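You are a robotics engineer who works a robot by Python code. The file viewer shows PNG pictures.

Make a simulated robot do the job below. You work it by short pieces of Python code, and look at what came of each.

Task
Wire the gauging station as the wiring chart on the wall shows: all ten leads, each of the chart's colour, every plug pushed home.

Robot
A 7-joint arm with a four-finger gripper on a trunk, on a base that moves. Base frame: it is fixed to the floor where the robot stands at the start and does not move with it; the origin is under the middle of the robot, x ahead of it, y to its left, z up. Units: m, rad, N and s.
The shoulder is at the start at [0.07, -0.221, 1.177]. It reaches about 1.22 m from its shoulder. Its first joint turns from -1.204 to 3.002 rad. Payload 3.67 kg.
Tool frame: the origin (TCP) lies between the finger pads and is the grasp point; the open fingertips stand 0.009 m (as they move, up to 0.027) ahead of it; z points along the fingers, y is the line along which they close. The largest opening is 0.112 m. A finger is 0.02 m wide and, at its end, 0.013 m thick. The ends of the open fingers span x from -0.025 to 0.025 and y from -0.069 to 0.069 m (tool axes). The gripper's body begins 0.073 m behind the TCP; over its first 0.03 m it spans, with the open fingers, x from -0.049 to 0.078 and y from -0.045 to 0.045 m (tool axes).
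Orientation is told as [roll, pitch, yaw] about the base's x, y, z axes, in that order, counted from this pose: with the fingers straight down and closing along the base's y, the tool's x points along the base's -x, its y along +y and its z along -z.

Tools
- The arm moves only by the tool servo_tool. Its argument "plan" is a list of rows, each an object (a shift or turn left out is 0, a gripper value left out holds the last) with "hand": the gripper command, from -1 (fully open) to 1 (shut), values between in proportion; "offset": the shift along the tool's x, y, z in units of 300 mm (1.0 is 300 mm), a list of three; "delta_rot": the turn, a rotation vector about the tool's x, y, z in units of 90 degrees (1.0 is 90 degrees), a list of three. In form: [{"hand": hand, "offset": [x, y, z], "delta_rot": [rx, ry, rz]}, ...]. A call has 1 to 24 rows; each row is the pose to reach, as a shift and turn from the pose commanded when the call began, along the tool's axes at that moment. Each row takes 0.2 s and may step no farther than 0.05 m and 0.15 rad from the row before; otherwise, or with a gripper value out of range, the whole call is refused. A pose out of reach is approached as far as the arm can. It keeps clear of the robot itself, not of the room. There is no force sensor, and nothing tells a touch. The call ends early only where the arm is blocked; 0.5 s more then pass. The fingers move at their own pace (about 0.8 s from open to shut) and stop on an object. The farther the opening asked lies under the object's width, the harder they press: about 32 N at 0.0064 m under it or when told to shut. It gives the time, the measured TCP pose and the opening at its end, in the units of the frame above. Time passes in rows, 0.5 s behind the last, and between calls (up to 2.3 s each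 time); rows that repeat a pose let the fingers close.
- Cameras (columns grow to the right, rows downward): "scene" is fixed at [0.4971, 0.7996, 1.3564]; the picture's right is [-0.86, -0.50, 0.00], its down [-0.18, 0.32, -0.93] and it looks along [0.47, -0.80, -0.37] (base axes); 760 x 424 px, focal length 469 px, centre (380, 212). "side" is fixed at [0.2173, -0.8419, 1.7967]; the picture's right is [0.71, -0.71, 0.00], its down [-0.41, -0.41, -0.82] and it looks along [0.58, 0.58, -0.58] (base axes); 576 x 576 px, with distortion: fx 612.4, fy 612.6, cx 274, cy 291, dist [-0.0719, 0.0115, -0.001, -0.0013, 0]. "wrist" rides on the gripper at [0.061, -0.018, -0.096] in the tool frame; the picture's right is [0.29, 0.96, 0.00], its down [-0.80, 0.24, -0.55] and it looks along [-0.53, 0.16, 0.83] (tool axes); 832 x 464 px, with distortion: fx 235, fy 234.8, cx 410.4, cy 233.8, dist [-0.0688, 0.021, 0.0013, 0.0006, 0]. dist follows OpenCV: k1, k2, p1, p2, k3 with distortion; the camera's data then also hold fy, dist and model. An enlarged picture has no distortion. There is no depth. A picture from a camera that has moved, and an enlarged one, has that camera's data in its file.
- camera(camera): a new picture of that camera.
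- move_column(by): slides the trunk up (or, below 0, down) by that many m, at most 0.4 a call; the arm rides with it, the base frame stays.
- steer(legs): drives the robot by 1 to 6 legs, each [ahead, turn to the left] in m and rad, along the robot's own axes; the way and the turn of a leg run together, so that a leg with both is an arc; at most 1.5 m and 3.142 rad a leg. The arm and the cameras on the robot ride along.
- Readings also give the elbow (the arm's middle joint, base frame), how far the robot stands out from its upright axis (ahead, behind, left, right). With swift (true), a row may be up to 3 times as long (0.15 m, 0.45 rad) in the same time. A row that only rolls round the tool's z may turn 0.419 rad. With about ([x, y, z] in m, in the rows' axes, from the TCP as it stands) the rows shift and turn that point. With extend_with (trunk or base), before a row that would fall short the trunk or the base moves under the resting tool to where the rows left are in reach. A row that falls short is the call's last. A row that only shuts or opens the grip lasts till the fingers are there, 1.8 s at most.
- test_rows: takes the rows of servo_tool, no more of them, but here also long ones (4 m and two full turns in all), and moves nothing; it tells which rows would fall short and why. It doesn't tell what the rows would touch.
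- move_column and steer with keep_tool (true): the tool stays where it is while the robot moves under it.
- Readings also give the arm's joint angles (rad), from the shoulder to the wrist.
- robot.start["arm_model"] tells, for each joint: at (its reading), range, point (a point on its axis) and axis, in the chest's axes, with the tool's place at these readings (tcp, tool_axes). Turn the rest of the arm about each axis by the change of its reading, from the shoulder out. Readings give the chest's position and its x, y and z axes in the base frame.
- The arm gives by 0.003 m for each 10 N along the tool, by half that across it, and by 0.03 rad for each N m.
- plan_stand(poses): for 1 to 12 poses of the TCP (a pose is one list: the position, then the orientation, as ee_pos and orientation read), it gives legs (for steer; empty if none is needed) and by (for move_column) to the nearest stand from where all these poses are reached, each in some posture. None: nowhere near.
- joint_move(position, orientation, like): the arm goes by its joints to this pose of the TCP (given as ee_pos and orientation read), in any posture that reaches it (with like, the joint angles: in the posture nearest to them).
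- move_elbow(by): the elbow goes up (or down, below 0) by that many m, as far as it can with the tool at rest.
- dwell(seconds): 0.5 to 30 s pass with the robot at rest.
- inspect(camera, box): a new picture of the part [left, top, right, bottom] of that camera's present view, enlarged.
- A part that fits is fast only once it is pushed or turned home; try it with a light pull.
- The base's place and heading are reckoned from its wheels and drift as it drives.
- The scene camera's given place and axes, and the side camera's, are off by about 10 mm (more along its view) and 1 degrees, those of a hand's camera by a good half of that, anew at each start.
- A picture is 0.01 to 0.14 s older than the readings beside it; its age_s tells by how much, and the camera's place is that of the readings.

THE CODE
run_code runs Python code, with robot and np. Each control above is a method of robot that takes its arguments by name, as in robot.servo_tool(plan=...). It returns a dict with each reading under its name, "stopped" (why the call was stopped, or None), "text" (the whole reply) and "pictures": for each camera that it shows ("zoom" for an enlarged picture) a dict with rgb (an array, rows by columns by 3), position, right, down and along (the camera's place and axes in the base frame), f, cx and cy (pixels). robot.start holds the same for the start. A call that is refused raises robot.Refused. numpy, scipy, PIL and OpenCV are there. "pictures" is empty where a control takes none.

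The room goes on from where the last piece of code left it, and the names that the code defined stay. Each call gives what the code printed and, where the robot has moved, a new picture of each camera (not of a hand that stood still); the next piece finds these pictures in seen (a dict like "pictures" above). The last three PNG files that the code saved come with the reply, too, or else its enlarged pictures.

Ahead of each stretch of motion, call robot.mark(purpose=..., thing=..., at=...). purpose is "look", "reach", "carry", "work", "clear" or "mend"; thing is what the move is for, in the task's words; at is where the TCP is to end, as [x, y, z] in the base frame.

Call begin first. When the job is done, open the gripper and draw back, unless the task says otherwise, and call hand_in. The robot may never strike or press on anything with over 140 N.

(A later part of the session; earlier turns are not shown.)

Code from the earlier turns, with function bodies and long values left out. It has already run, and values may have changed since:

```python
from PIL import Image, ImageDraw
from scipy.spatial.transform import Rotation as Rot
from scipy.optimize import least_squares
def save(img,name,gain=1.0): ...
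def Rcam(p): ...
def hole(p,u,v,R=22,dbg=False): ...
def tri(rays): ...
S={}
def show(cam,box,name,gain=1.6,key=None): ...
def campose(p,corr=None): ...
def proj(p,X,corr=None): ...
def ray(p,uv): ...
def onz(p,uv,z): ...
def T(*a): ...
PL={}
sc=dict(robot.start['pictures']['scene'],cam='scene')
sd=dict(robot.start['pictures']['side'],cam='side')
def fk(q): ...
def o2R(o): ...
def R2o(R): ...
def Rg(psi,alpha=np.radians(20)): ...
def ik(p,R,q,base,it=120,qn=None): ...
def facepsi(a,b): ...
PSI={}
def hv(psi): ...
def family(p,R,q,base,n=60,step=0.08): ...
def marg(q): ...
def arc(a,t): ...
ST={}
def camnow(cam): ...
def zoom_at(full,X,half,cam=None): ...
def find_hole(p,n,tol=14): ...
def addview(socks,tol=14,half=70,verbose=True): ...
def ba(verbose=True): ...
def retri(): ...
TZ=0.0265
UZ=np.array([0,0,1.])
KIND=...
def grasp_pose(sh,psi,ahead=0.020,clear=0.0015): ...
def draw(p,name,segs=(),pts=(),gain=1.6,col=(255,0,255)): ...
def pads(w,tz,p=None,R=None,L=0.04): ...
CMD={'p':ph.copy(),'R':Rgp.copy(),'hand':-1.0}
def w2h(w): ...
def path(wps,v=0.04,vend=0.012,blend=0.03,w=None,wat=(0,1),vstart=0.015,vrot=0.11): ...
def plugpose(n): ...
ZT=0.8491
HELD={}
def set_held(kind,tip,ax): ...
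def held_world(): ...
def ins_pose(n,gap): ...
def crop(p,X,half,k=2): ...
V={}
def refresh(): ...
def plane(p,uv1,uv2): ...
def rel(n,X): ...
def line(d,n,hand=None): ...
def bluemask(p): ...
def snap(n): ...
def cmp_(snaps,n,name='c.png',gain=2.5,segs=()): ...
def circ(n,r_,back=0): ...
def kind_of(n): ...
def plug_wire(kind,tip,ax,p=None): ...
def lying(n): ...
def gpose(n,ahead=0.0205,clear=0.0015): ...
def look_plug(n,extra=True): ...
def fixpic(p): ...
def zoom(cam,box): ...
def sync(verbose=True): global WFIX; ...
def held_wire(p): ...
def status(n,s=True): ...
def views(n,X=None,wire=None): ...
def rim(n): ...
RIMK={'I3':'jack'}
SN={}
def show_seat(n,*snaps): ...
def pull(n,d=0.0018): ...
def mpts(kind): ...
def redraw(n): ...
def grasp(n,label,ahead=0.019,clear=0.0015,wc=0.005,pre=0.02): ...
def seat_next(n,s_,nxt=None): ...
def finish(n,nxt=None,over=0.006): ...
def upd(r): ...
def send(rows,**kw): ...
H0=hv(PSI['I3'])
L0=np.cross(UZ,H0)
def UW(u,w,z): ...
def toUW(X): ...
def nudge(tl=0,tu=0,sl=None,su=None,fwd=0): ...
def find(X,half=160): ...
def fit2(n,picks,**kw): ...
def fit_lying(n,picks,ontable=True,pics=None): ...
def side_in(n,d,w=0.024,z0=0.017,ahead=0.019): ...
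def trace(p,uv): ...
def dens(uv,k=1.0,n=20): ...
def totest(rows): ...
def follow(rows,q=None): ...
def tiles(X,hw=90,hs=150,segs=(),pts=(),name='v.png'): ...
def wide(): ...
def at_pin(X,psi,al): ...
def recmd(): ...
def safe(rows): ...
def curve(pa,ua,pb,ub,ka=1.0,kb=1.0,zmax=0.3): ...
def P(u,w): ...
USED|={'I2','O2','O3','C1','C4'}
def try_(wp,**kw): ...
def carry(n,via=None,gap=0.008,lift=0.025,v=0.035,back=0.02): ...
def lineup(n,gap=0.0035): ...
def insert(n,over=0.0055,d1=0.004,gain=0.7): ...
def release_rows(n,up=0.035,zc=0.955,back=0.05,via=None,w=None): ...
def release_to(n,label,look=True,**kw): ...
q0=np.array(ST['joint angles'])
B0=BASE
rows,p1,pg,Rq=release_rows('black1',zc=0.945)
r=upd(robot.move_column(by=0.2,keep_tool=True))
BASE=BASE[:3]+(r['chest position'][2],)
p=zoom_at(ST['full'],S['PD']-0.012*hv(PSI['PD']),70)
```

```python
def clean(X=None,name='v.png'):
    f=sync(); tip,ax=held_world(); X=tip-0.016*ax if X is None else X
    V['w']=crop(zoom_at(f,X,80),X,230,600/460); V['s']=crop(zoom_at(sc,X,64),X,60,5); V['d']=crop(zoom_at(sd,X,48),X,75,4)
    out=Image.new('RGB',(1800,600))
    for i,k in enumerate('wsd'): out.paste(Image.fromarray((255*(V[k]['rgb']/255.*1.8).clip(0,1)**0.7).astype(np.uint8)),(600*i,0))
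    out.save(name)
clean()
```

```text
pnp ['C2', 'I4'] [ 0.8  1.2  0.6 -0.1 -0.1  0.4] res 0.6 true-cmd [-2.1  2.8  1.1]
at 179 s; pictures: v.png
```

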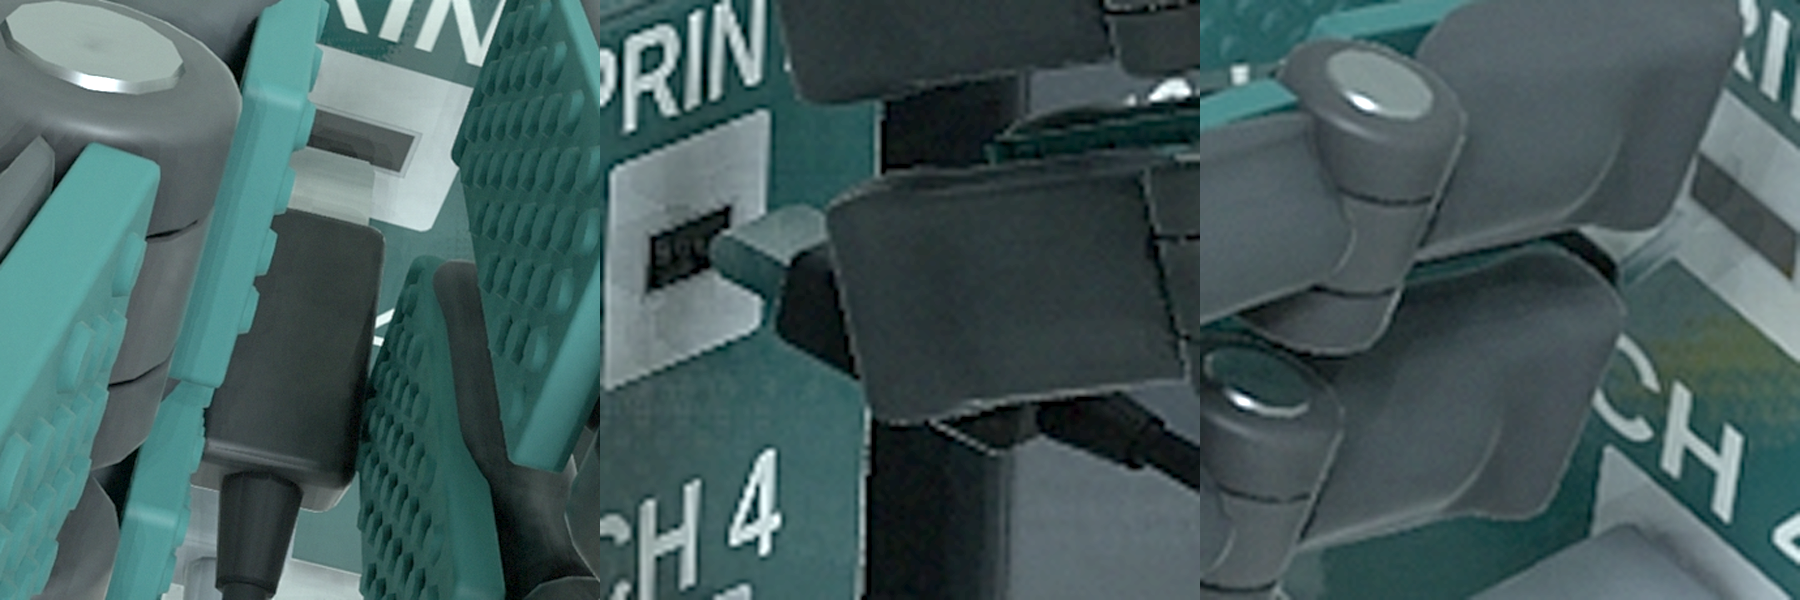

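```python
def fit_held(picks,draw_=True):
    kind=HELD['kind']; k=KIND[kind]; M=mpts(kind); a,b=k['pin'],k['pin']+k['body']; w_,h_=k['w']/2-0.0004,k['h']-0.0004
    M.update({'ftl':(a+.0004,w_,h_),'ftr':(a+.0004,-w_,h_),'fbl':(a+.0004,w_,-h_),'fbr':(a+.0004,-w_,-h_),'rtl':(b-.0004,w_,h_),'rtr':(b-.0004,-w_,h_),'rbl':(b-.0004,w_,-h_),'rbr':(b-.0004,-w_,-h_)})
    picks=[(c,m,u%600,v) for c,m,u,v in picks]
    def pose(x):
        t=x[:3]; at=np.array([np.sin(x[3])*np.cos(x[4]),np.sin(x[4]),np.cos(x[3])*np.cos(x[4])]); return t,at
    def res(x):
        t,at=pose(x); tw=ST['p']+ST['R']@t; ax=ST['R']@at; l=np.cross(UZ,ax); l/=np.linalg.norm(l); u=np.cross(ax,l); r=[]
        for c,m,a_,b_ in picks:
            q=M[m]; X=tw-q[0]*ax+q[1]*l+q[2]*u; p=V[c]; r+=list((proj(p,X)-(a_,b_))/(p['f']/np.linalg.norm(X-p['position']))/0.0005)
        return np.r_[r,t[1]/0.0015,x[4]/0.02]
    s=least_squares(res,np.r_[HELD['tip'],np.arctan2(HELD['ax'][0],HELD['ax'][2]),0],x_scale=[.001]*3+[.02]*2,loss='soft_l1')
    HELD['tip'],HELD['ax']=pose(s.x); print(HELD,'alpha',np.degrees(s.x[3]).round(1),'res',s.fun.round(1))
    sh=HELD['tip']-k['pin']*HELD['ax']
    print('clearance to face',[round(1000*(sh-np.array([x,0,TZ]))@HELD['ax'],1) for x in(-0.005,0.005,0.025)],'heights',[round(1000*(np.array([x,0,TZ])-sh)@np.array([HELD['ax'][2],0,-HELD['ax'][0]]),1) for x in(-0.025,-0.005,0.005,0.025)])
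    if draw_:
        out=Image.new('RGB',(1800,600))
        for i,c in enumerate('wsd'): out.paste(draw(V[c],None,segs=held_wire(V[c]),gain=2.4),(600*i,0))
        out.save('v.png')
fit_held([('s','tl',722,238),('s','tr',806,207),('s','fbl',772,333),('s','rbl',1000,455),('s','e',1150,443),('w','tr',376,180),('w','ftr',384,232),('w','rtr',350,468),('w','rbr',343,510),('w','e',246,590)]); status('LP',False)
```

```text
{'kind': 'black', 'tip': array([-0.0105, -0.0009,  0.0497]), 'ax': array([ 0.5007, -0.0141,  0.8655]), 'label': 'black lead'} alpha 30.0 res [ 1.2 -0.1 -0.6 -0.   1.   2.9 -1.2  0.5  0.8 -0.4  0.6 -1.4  0.9  0.3  0.7 -0.2 -3.  -0.7 -0.7  0.2 -0.6 -0.7]
clearance to face [np.float64(8.8), np.float64(3.8), np.float64(-6.2)] heights [np.float64(-0.9), np.float64(16.4), np.float64(25.0), np.float64(42.4)]
  tip in,left,up mm [-10.4   3.5   3.9] axis left,up deg [ 0.9 11.5] lag [-2.5  2.4  1.1]
at 179 s; pictures: v.png
```

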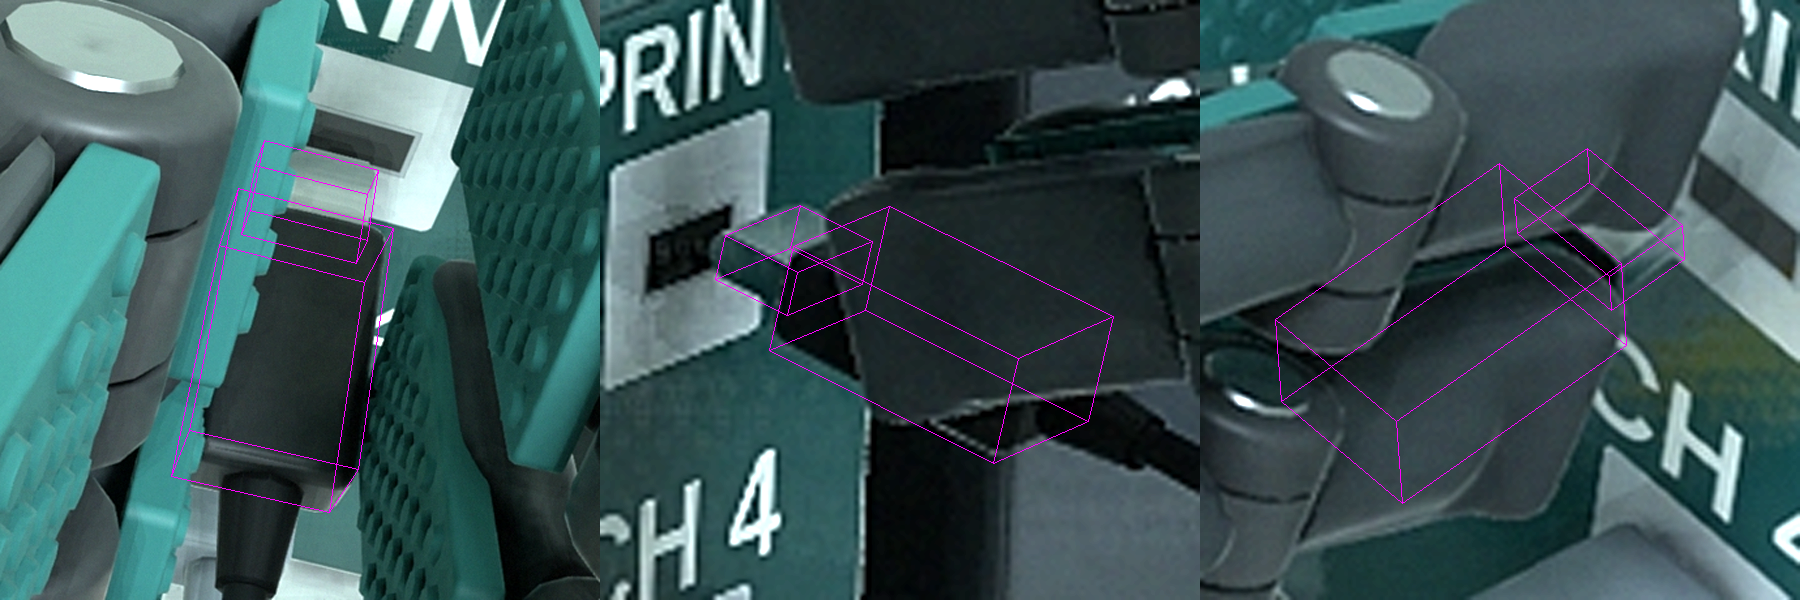

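```python
views('LP',wire=held_wire); status('LP',False)
p,R=ins_pose('LP',0.008); print(p,CMD['p'],Rot.from_matrix(R@CMD['R'].T).as_rotvec())
wide()
```

```text
  pnp ['C2', 'I4'] [ 0.8  1.2  0.5 -0.1 -0.1  0.4] res 0.6 true-cmd [-2.   2.9  1.1]
  tip in,left,up mm [-10.4   3.5   3.9] axis left,up deg [ 0.9 11.5] lag [-2.5  2.5  1.1]
[ 1.0049 -0.33    0.9737] [ 0.9991 -0.3286  0.9682] [ 0.0375  0.1954 -0.014 ]
at 179 s; pictures: v.png, a.png
```

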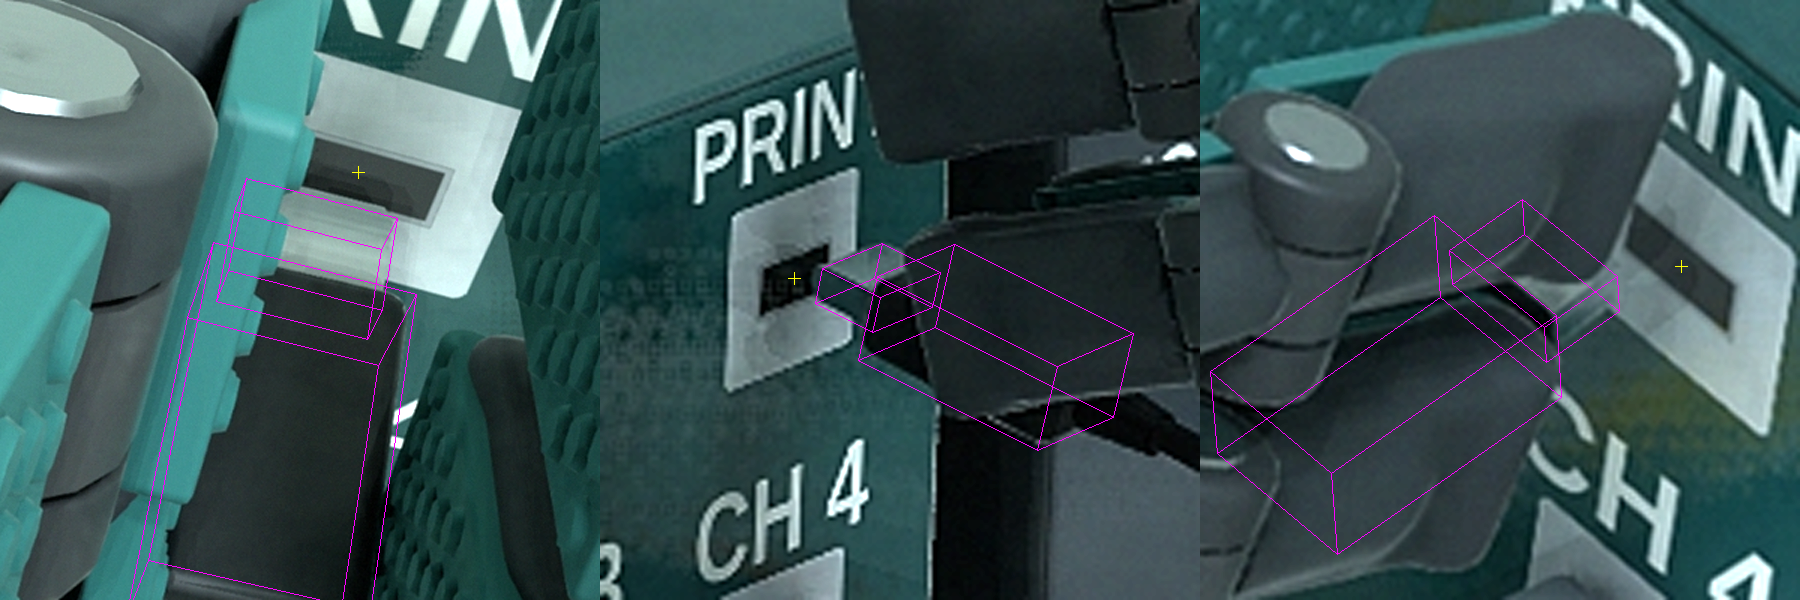

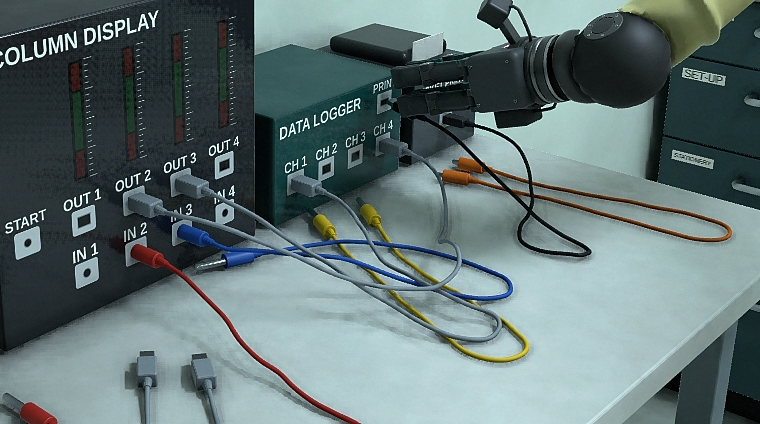

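```python
p,R=ins_pose('LP',0.006); off=(ST['p']-CMD['p'])*0.8
robot.mark(purpose='carry',thing='black lead',at=p.tolist())
send(safe(path([(p-off,R)],v=0.03,vend=0.01)))
views('LP',wire=held_wire); status('LP',False)
```

```text
t 180.9 w 0.0162 err [ 0.7 -3.4 -2.6] [ 3. -4. -2.] q [ 2.6  1.4 -0.2  1.8  0.   0.9  2.2] elz 1.4206
  pnp ['C2', 'I4'] [ 0.2  1.6  1.9  0.2 -0.1  0.3] res 0.3 true-cmd [ 0.9 -1.1 -1.6]
  tip in,left,up mm [-2.8 -2.8 -2.3] axis left,up deg [0.1 0.1] lag [ 1.1 -1.  -1.6]
at 181 s; pictures: scene, wrist, side, v.png
```

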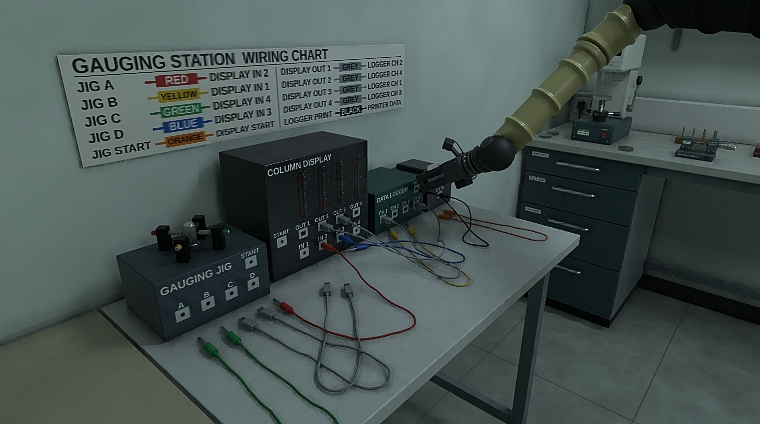

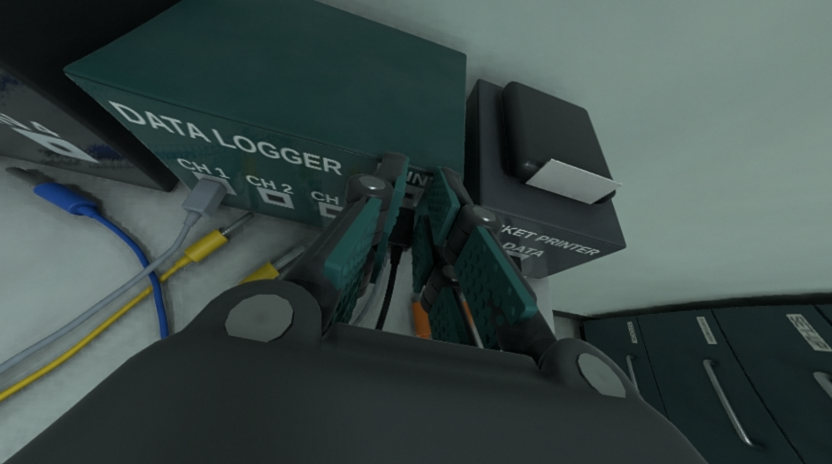

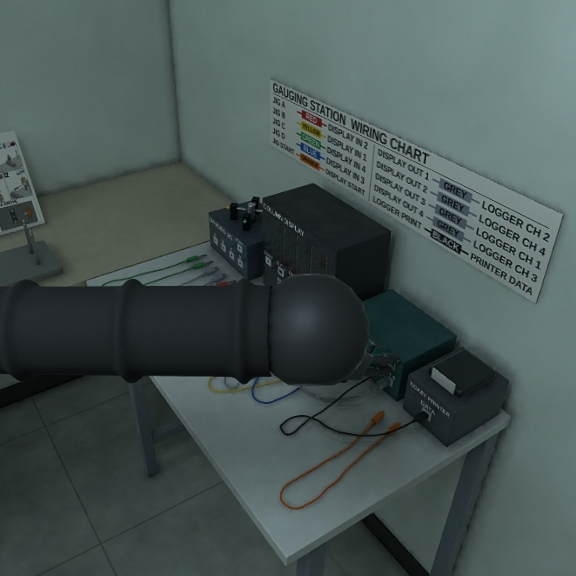

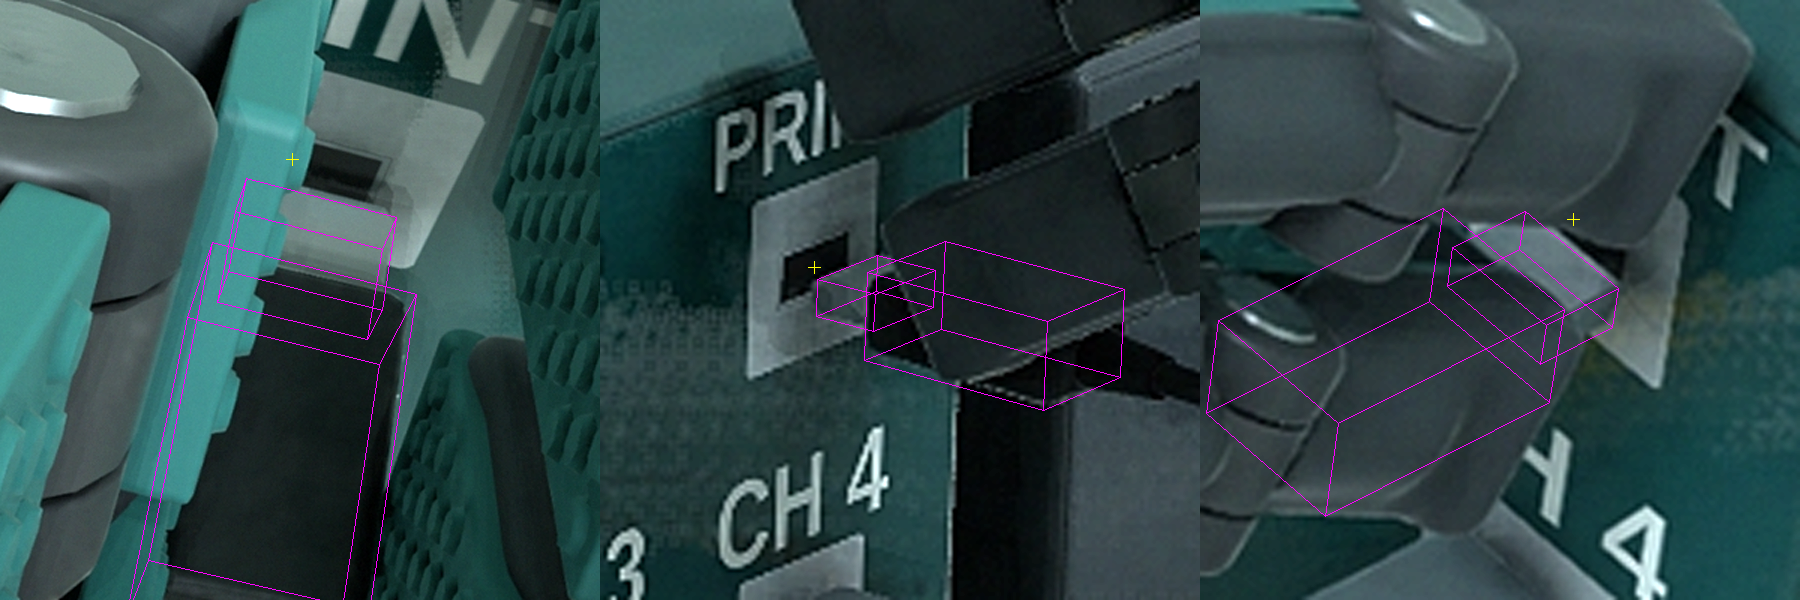

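```python
lineup('LP',0.003)
```

```text
t 182.6 w 0.0162 err [0.4 0.6 1.1] [ 1. -4. -2.] q [ 2.6  1.4 -0.2  1.8  0.1  0.9  2.2] elz 1.4281
  pnp ['C2', 'I4'] [ 0.2  0.7  1.   0.  -0.1  0.5] res 0.5 true-cmd [-1.   1.2  1.6]
  tip in,left,up mm [-5.2  2.   3.3] axis left,up deg [0.1 0.3] lag [-1.2  1.   1.6]
at 183 s; pictures: scene, wrist, side, v.png
```

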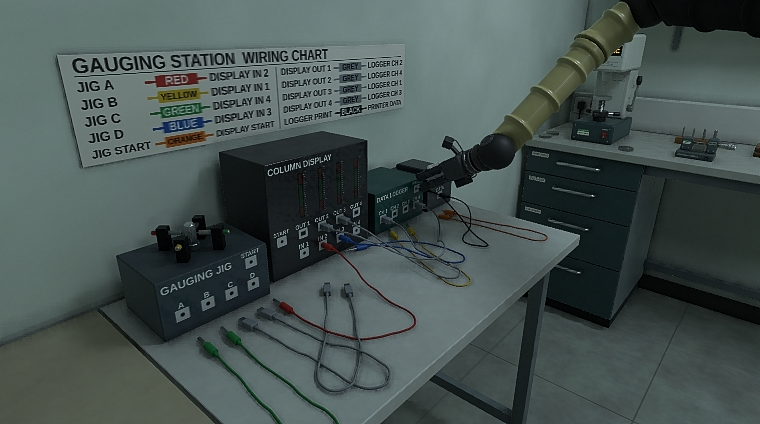

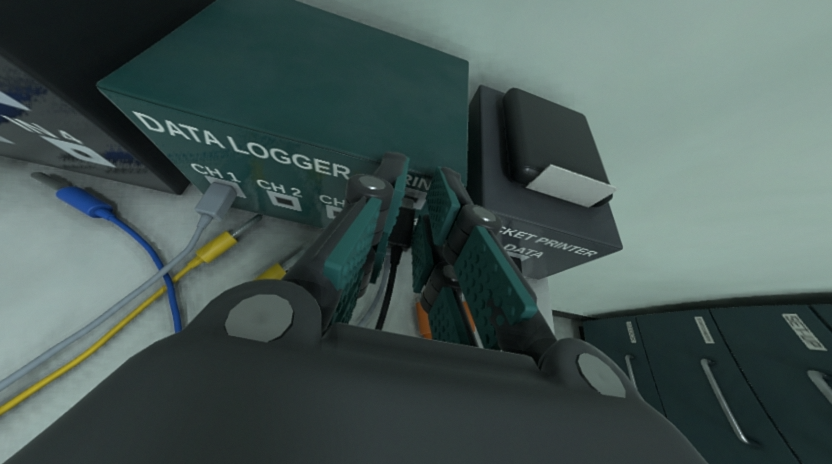

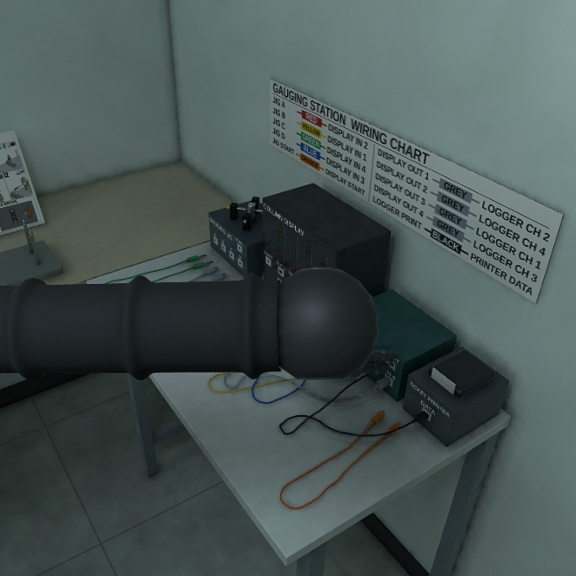

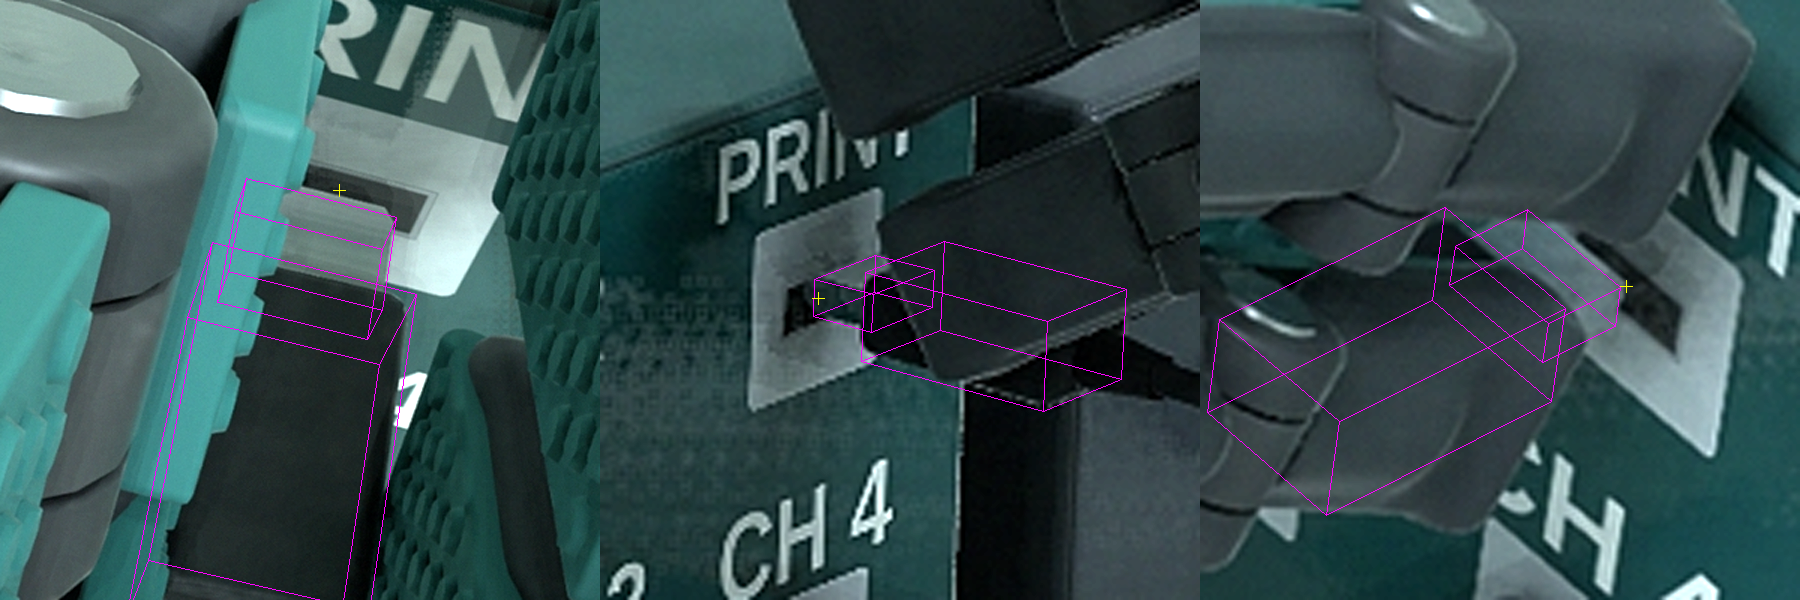

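```python
n='LP';h=hv(PSI[n]); lf=np.cross(UZ,h)
d=0.0025*h-0.0011*lf-0.0018*UZ
robot.mark(purpose='carry',thing='black lead',at=(CMD['p']+d).tolist())
send(line(d,2)); views(n,wire=held_wire); status(n,False); print(ST['joint angles'],ST['chest position'])
```

```text
t 183.5 w 0.0162 err [ 1.1 -0.8  1. ] [ 1. -4. -2.] q [ 2.6  1.4 -0.2  1.8  0.1  0.9  2.2] elz 1.4222
  pnp ['C2', 'I4'] [ 1.5  1.4  3.2 -0.  -0.2  0.7] res 1.0 true-cmd [-0.6  1.3  1.7]
  tip in,left,up mm [-2.4  1.   1.5] axis left,up deg [0.  0.2] lag [-0.9  1.2  1.7]
[2.55, 1.408, -0.155, 1.803, 0.051, 0.871, 2.161] [0.0486, -0.0018, 1.3798]
at 183 s; pictures: scene, wrist, side, v.png
```

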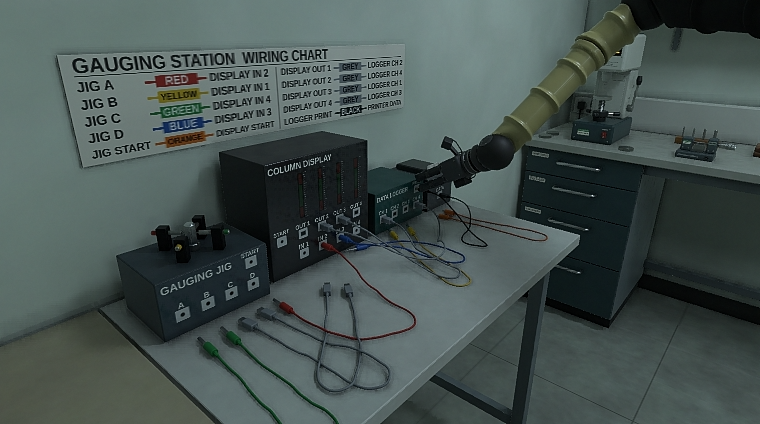

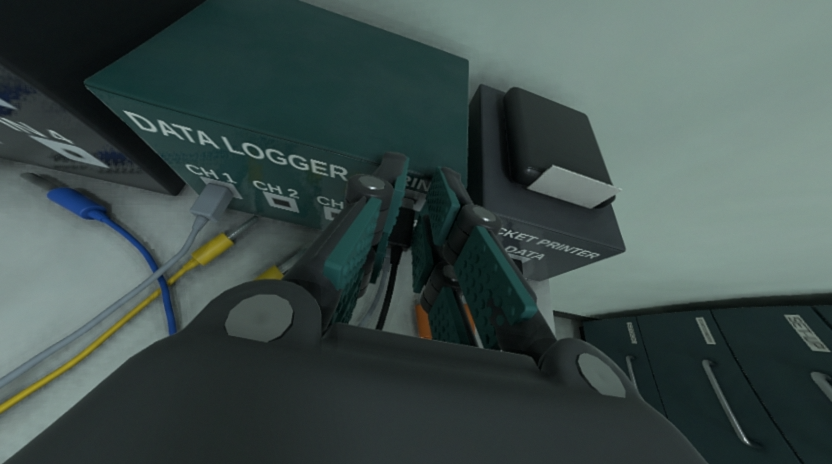

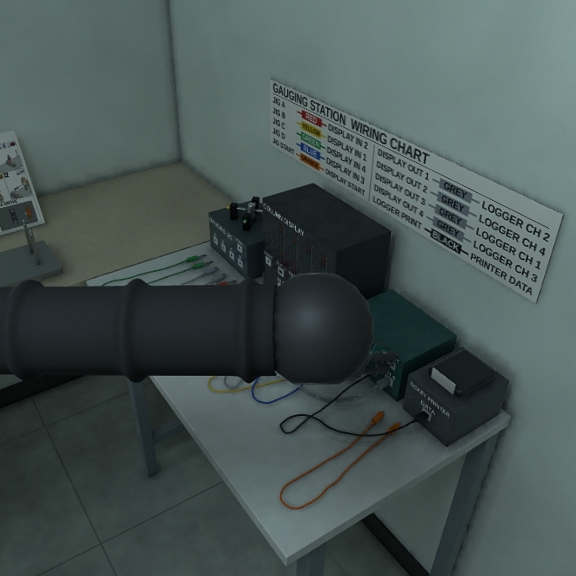

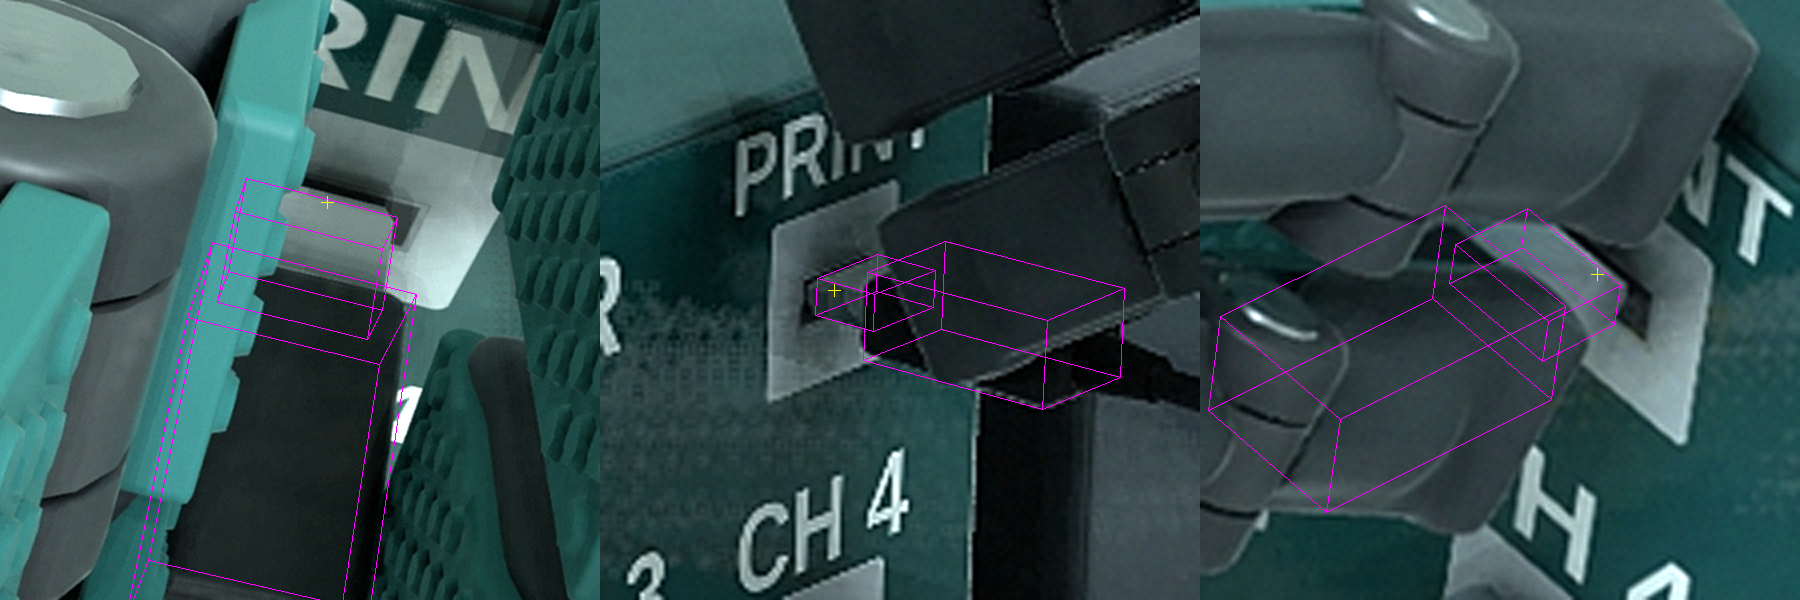

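```python
try:
    insert('LP',over=0.006,gain=0.9); views('LP',wire=held_wire)
except RuntimeError as e: print(e)
```

```text
t 184.5 w 0.0162 err [-1.6 -0.2 -0.1] [ 2.  3. -3.] q [ 2.5  1.4 -0.1  1.8  0.1  0.9  2.1] elz 1.4209
  pnp ['C2', 'I4'] [-0.8  1.5  1.1  0.3  0.   0.4] res 0.1 true-cmd [-3.4  1.3  1.5]
  tip in,left,up mm [ 1.2 -0.5 -0.1] axis left,up deg [-0.1 -0.1] lag [-3.6  0.6  1.5]
  pnp ['C2', 'I4'] [-0.8  1.5  1.2  0.3  0.   0.4] res 0.1 true-cmd [-3.4  1.3  1.5]
blocked at the mouth
at 184 s; pictures: scene, wrist, side, v.png
```

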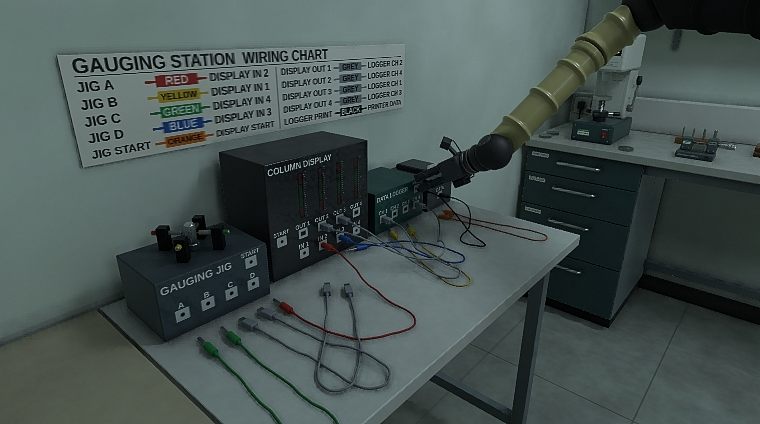

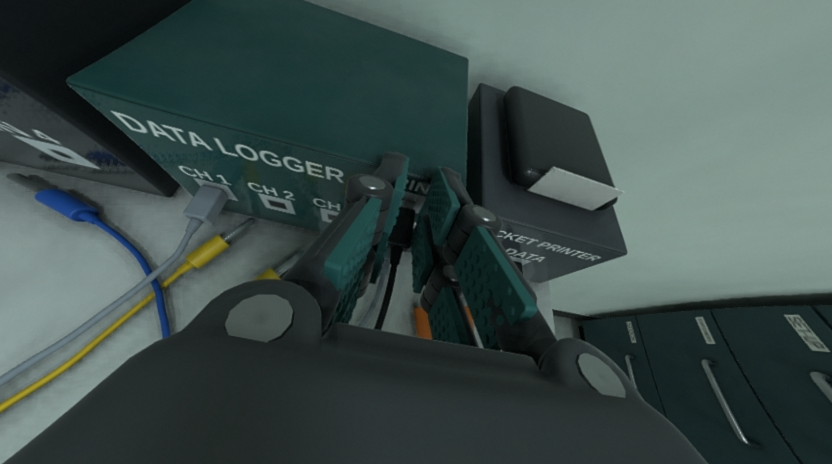

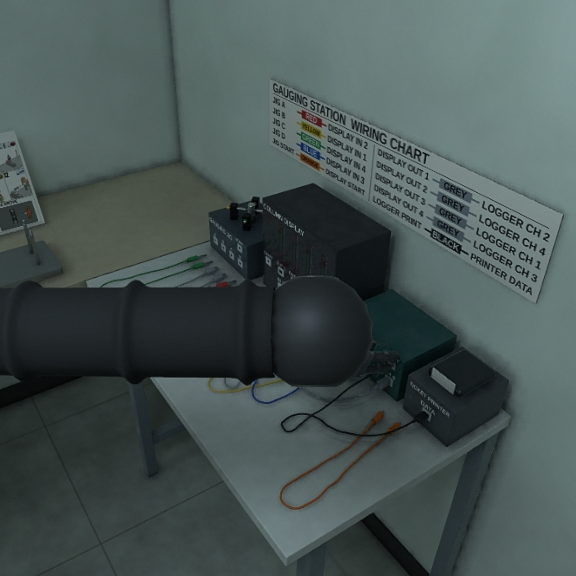

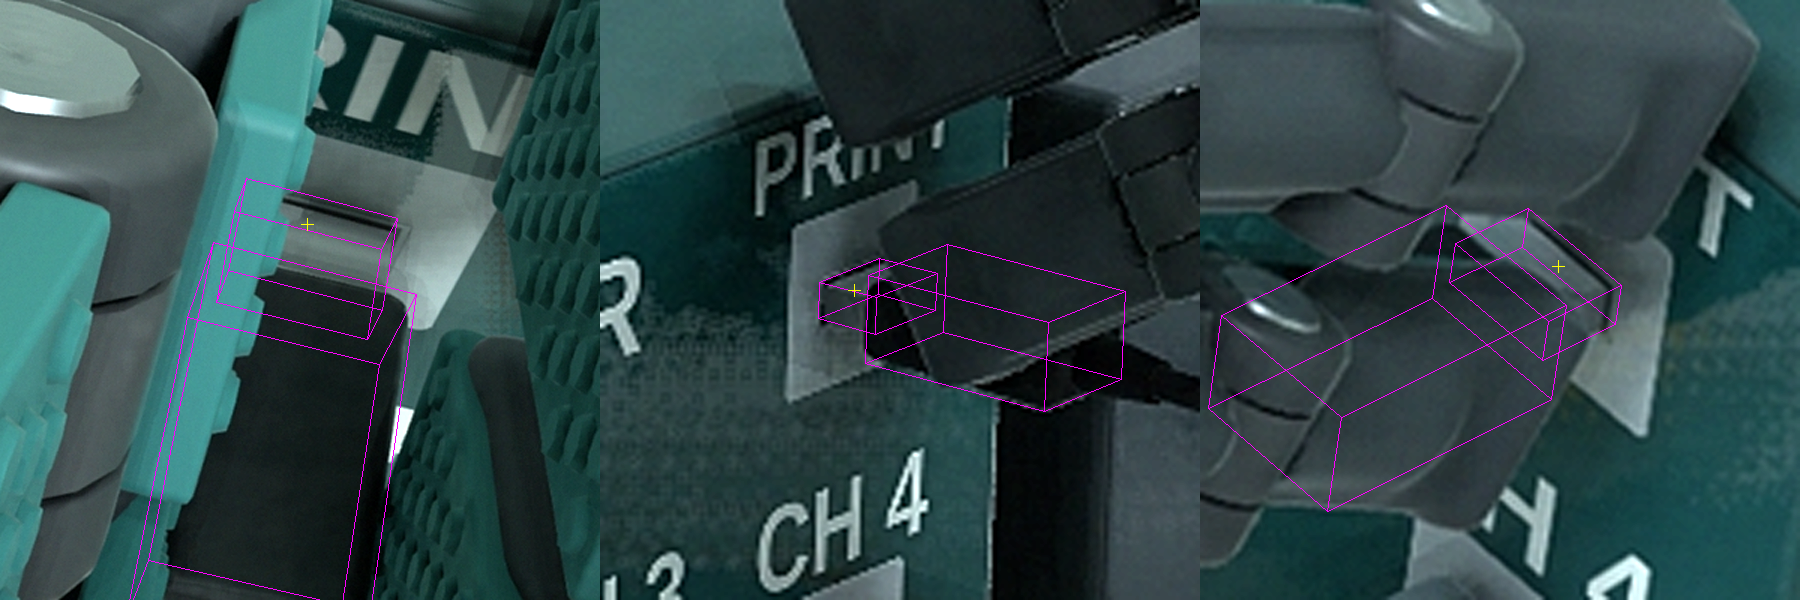

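```python
n='LP';h=hv(PSI[n])
robot.mark(purpose='work',thing='black lead',at=(CMD['p']+0.0065*h).tolist())
send(line(0.0105*h,2)); e=status(n); RIMK[n]='black'; SN[n]=snap(n)
if e[0]>6.5:
    USED.add(n); s_=pull(n); show_seat(n,SN[n],s_)
views(n,wire=held_wire)
```

```text
t 185.2 w 0.0162 err [-5.3  2.3  1.5] [-1. 10. -5.] q [ 2.5  1.4 -0.1  1.7  0.1  0.8  2.1] elz 1.4136
  pnp ['C2', 'I4'] [ 0.5  1.4  1.6  0.2 -0.2  0.2] res 0.2 true-cmd [-6.6  3.   2.2]
  tip in,left,up mm [7.9 0.4 0.2] axis left,up deg [-0.1 -0.6] lag [-7.   1.8  2.2]
t 185.9 w 0.0162 err [2.2 0.4 0. ] [ 7. -5.  4.] q [ 2.5  1.4 -0.1  1.8  0.1  0.8  2.1] elz 1.4072
  pnp ['C2', 'I4'] [ 0.2  1.1  1.6  0.5 -0.2 -0.3] res 0.4 true-cmd [1.7 0.9 1.2]
  tip in,left,up mm [ 8.2  0.5 -0.2] axis left,up deg [0.3 0.4] lag [1.5 1.2 1.2]
  pnp ['C2', 'I4'] [ 0.2  1.1  1.6  0.5 -0.2 -0.3] res 0.4 true-cmd [1.7 0.9 1.1]
at 186 s; pictures: scene, wrist, side, c.png, v.png
```

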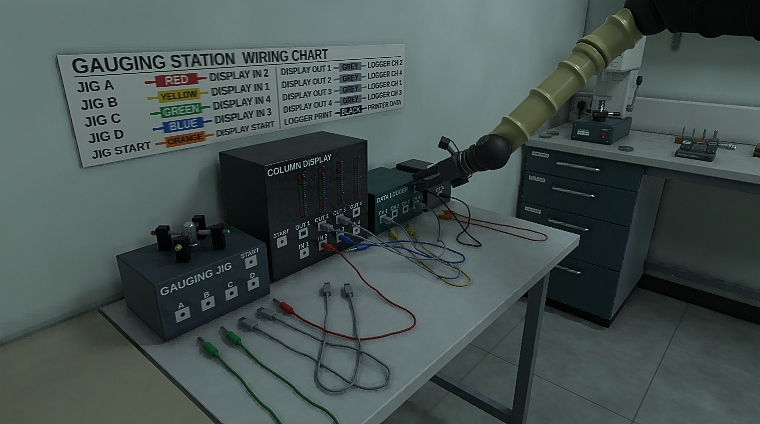

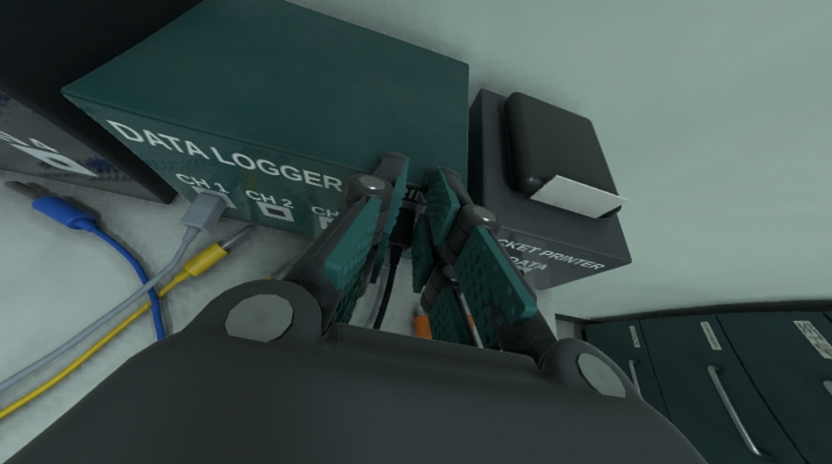

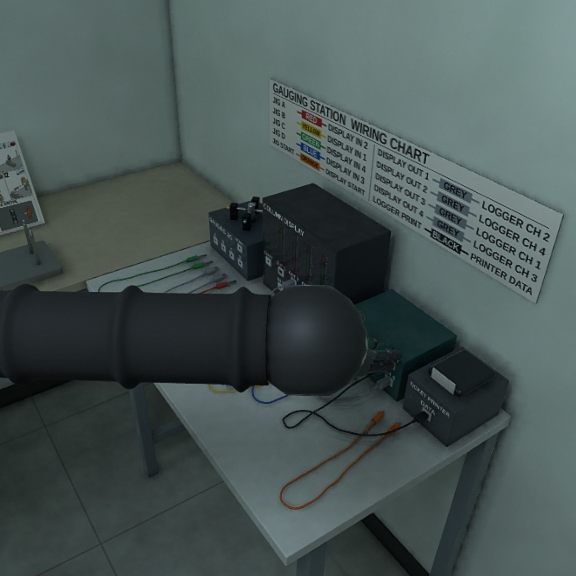

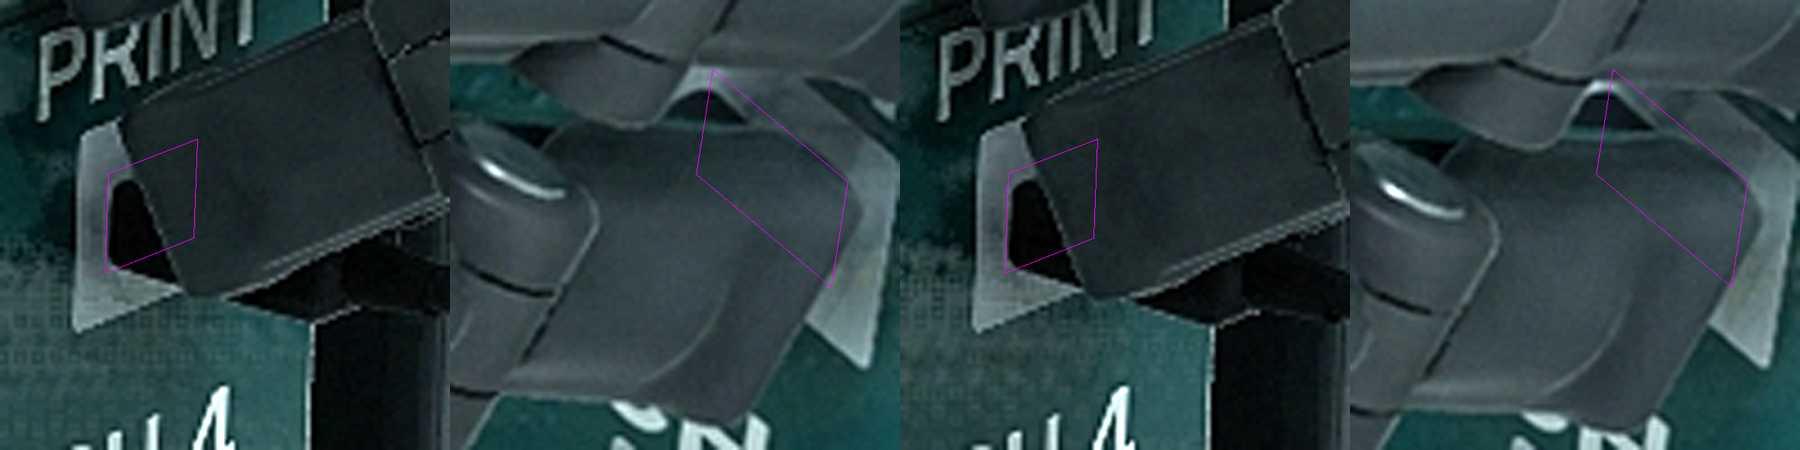

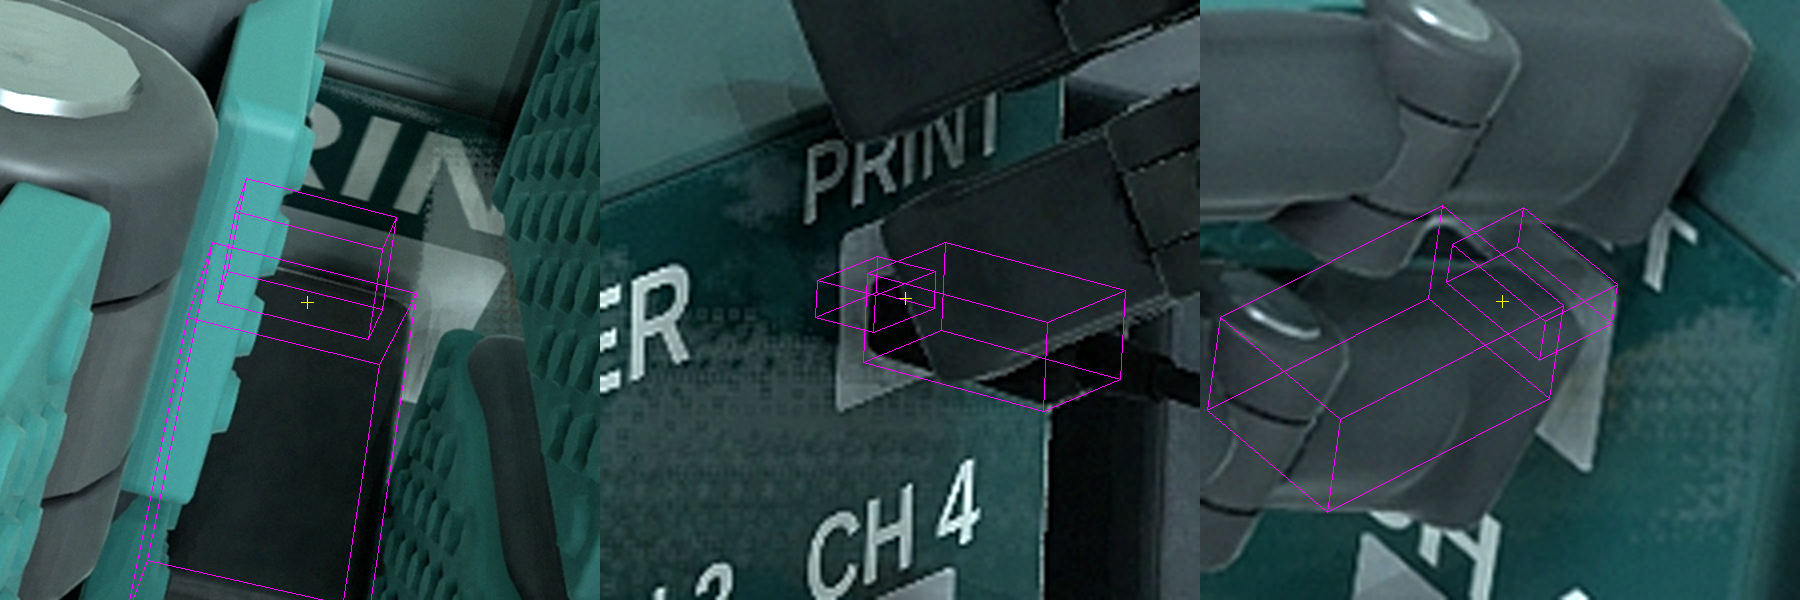

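```python
X=UW(-0.03,0.04,ZT+0.007)
f=sync()
V['s']=crop(zoom_at(sc,X,64),X,200,1.5); V['d']=crop(zoom_at(sd,X,48),X,200,1.5); V['w']=crop(zoom_at(f,X,160),X,225,600/450)
out=Image.new('RGB',(1800,600))
for i,k in enumerate('wsd'): out.paste(draw(V[k],None,gain=2),(600*i,0))
out.save('v.png')
```

```text
pnp ['C2', 'I4'] [ 0.2  1.1  1.6  0.5 -0.2 -0.3] res 0.4 true-cmd [1.7 0.9 1.2]
at 186 s; pictures: v.png
```

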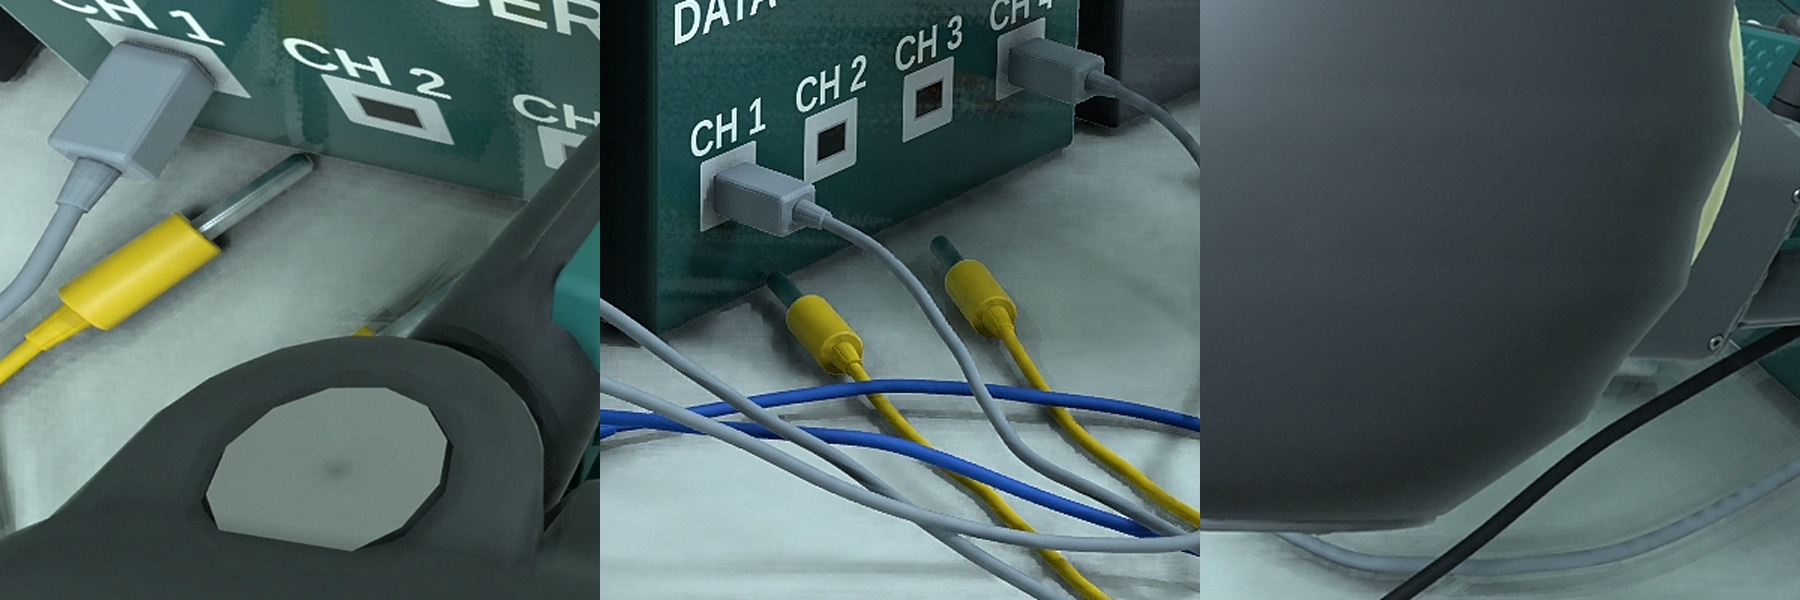

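```python
fit_lying('yellow1',[('w','t',308,160),('w','s',199,233),('w','r',84,310),('w','e',32,342),('s','t',775,278),('s','r',840,351),('s','e',857,372)])
fit_lying('yellow2',[('s','t',939,243),('s','r',994,316),('s','e',1006,334)])
for n in ['yellow1','yellow2']:
    t,ax=lying(n); print(n,toUW(t),toUW(PL[n][1]),np.degrees(np.arctan2(ax@L0,ax@H0)))
print(np.degrees(np.arctan2(H0[1],H0[0])))
p=zoom('scene',[330,205,490,305]); save(p['rgb'],'a.png',1.9); V['big']=p
print(p['rgb'].shape)
p2=zoom('side',[190,330,390,530]); save(p2['rgb'],'b.png',1.9)
p3=zoom('wrist',[0,130,400,464]); save(p3['rgb'],'c.png',1.9)
```

```text
yellow1 tip [ 1.0701 -0.2147  0.857 ] uw [-0.0162  0.0024] yaw,pitch [319.  -0.] max res 2.6 zc 0.0079
yellow2 tip [ 1.0412 -0.2657  0.8565] uw [-0.0716  0.0216] yaw,pitch [-45.8   0.3] max res 1.5 zc 0.0072
yellow1 [-0.0162  0.0024  0.857 ] [0.018  0.0606 0.857 ] -30.476313125491878
yellow2 [-0.0716  0.0216  0.8565] [-0.0325  0.0767  0.8562] -35.3215712795537
-10.47708112000044
(424, 760, 3)
at 186 s; pictures: a.png, b.png, c.png
```

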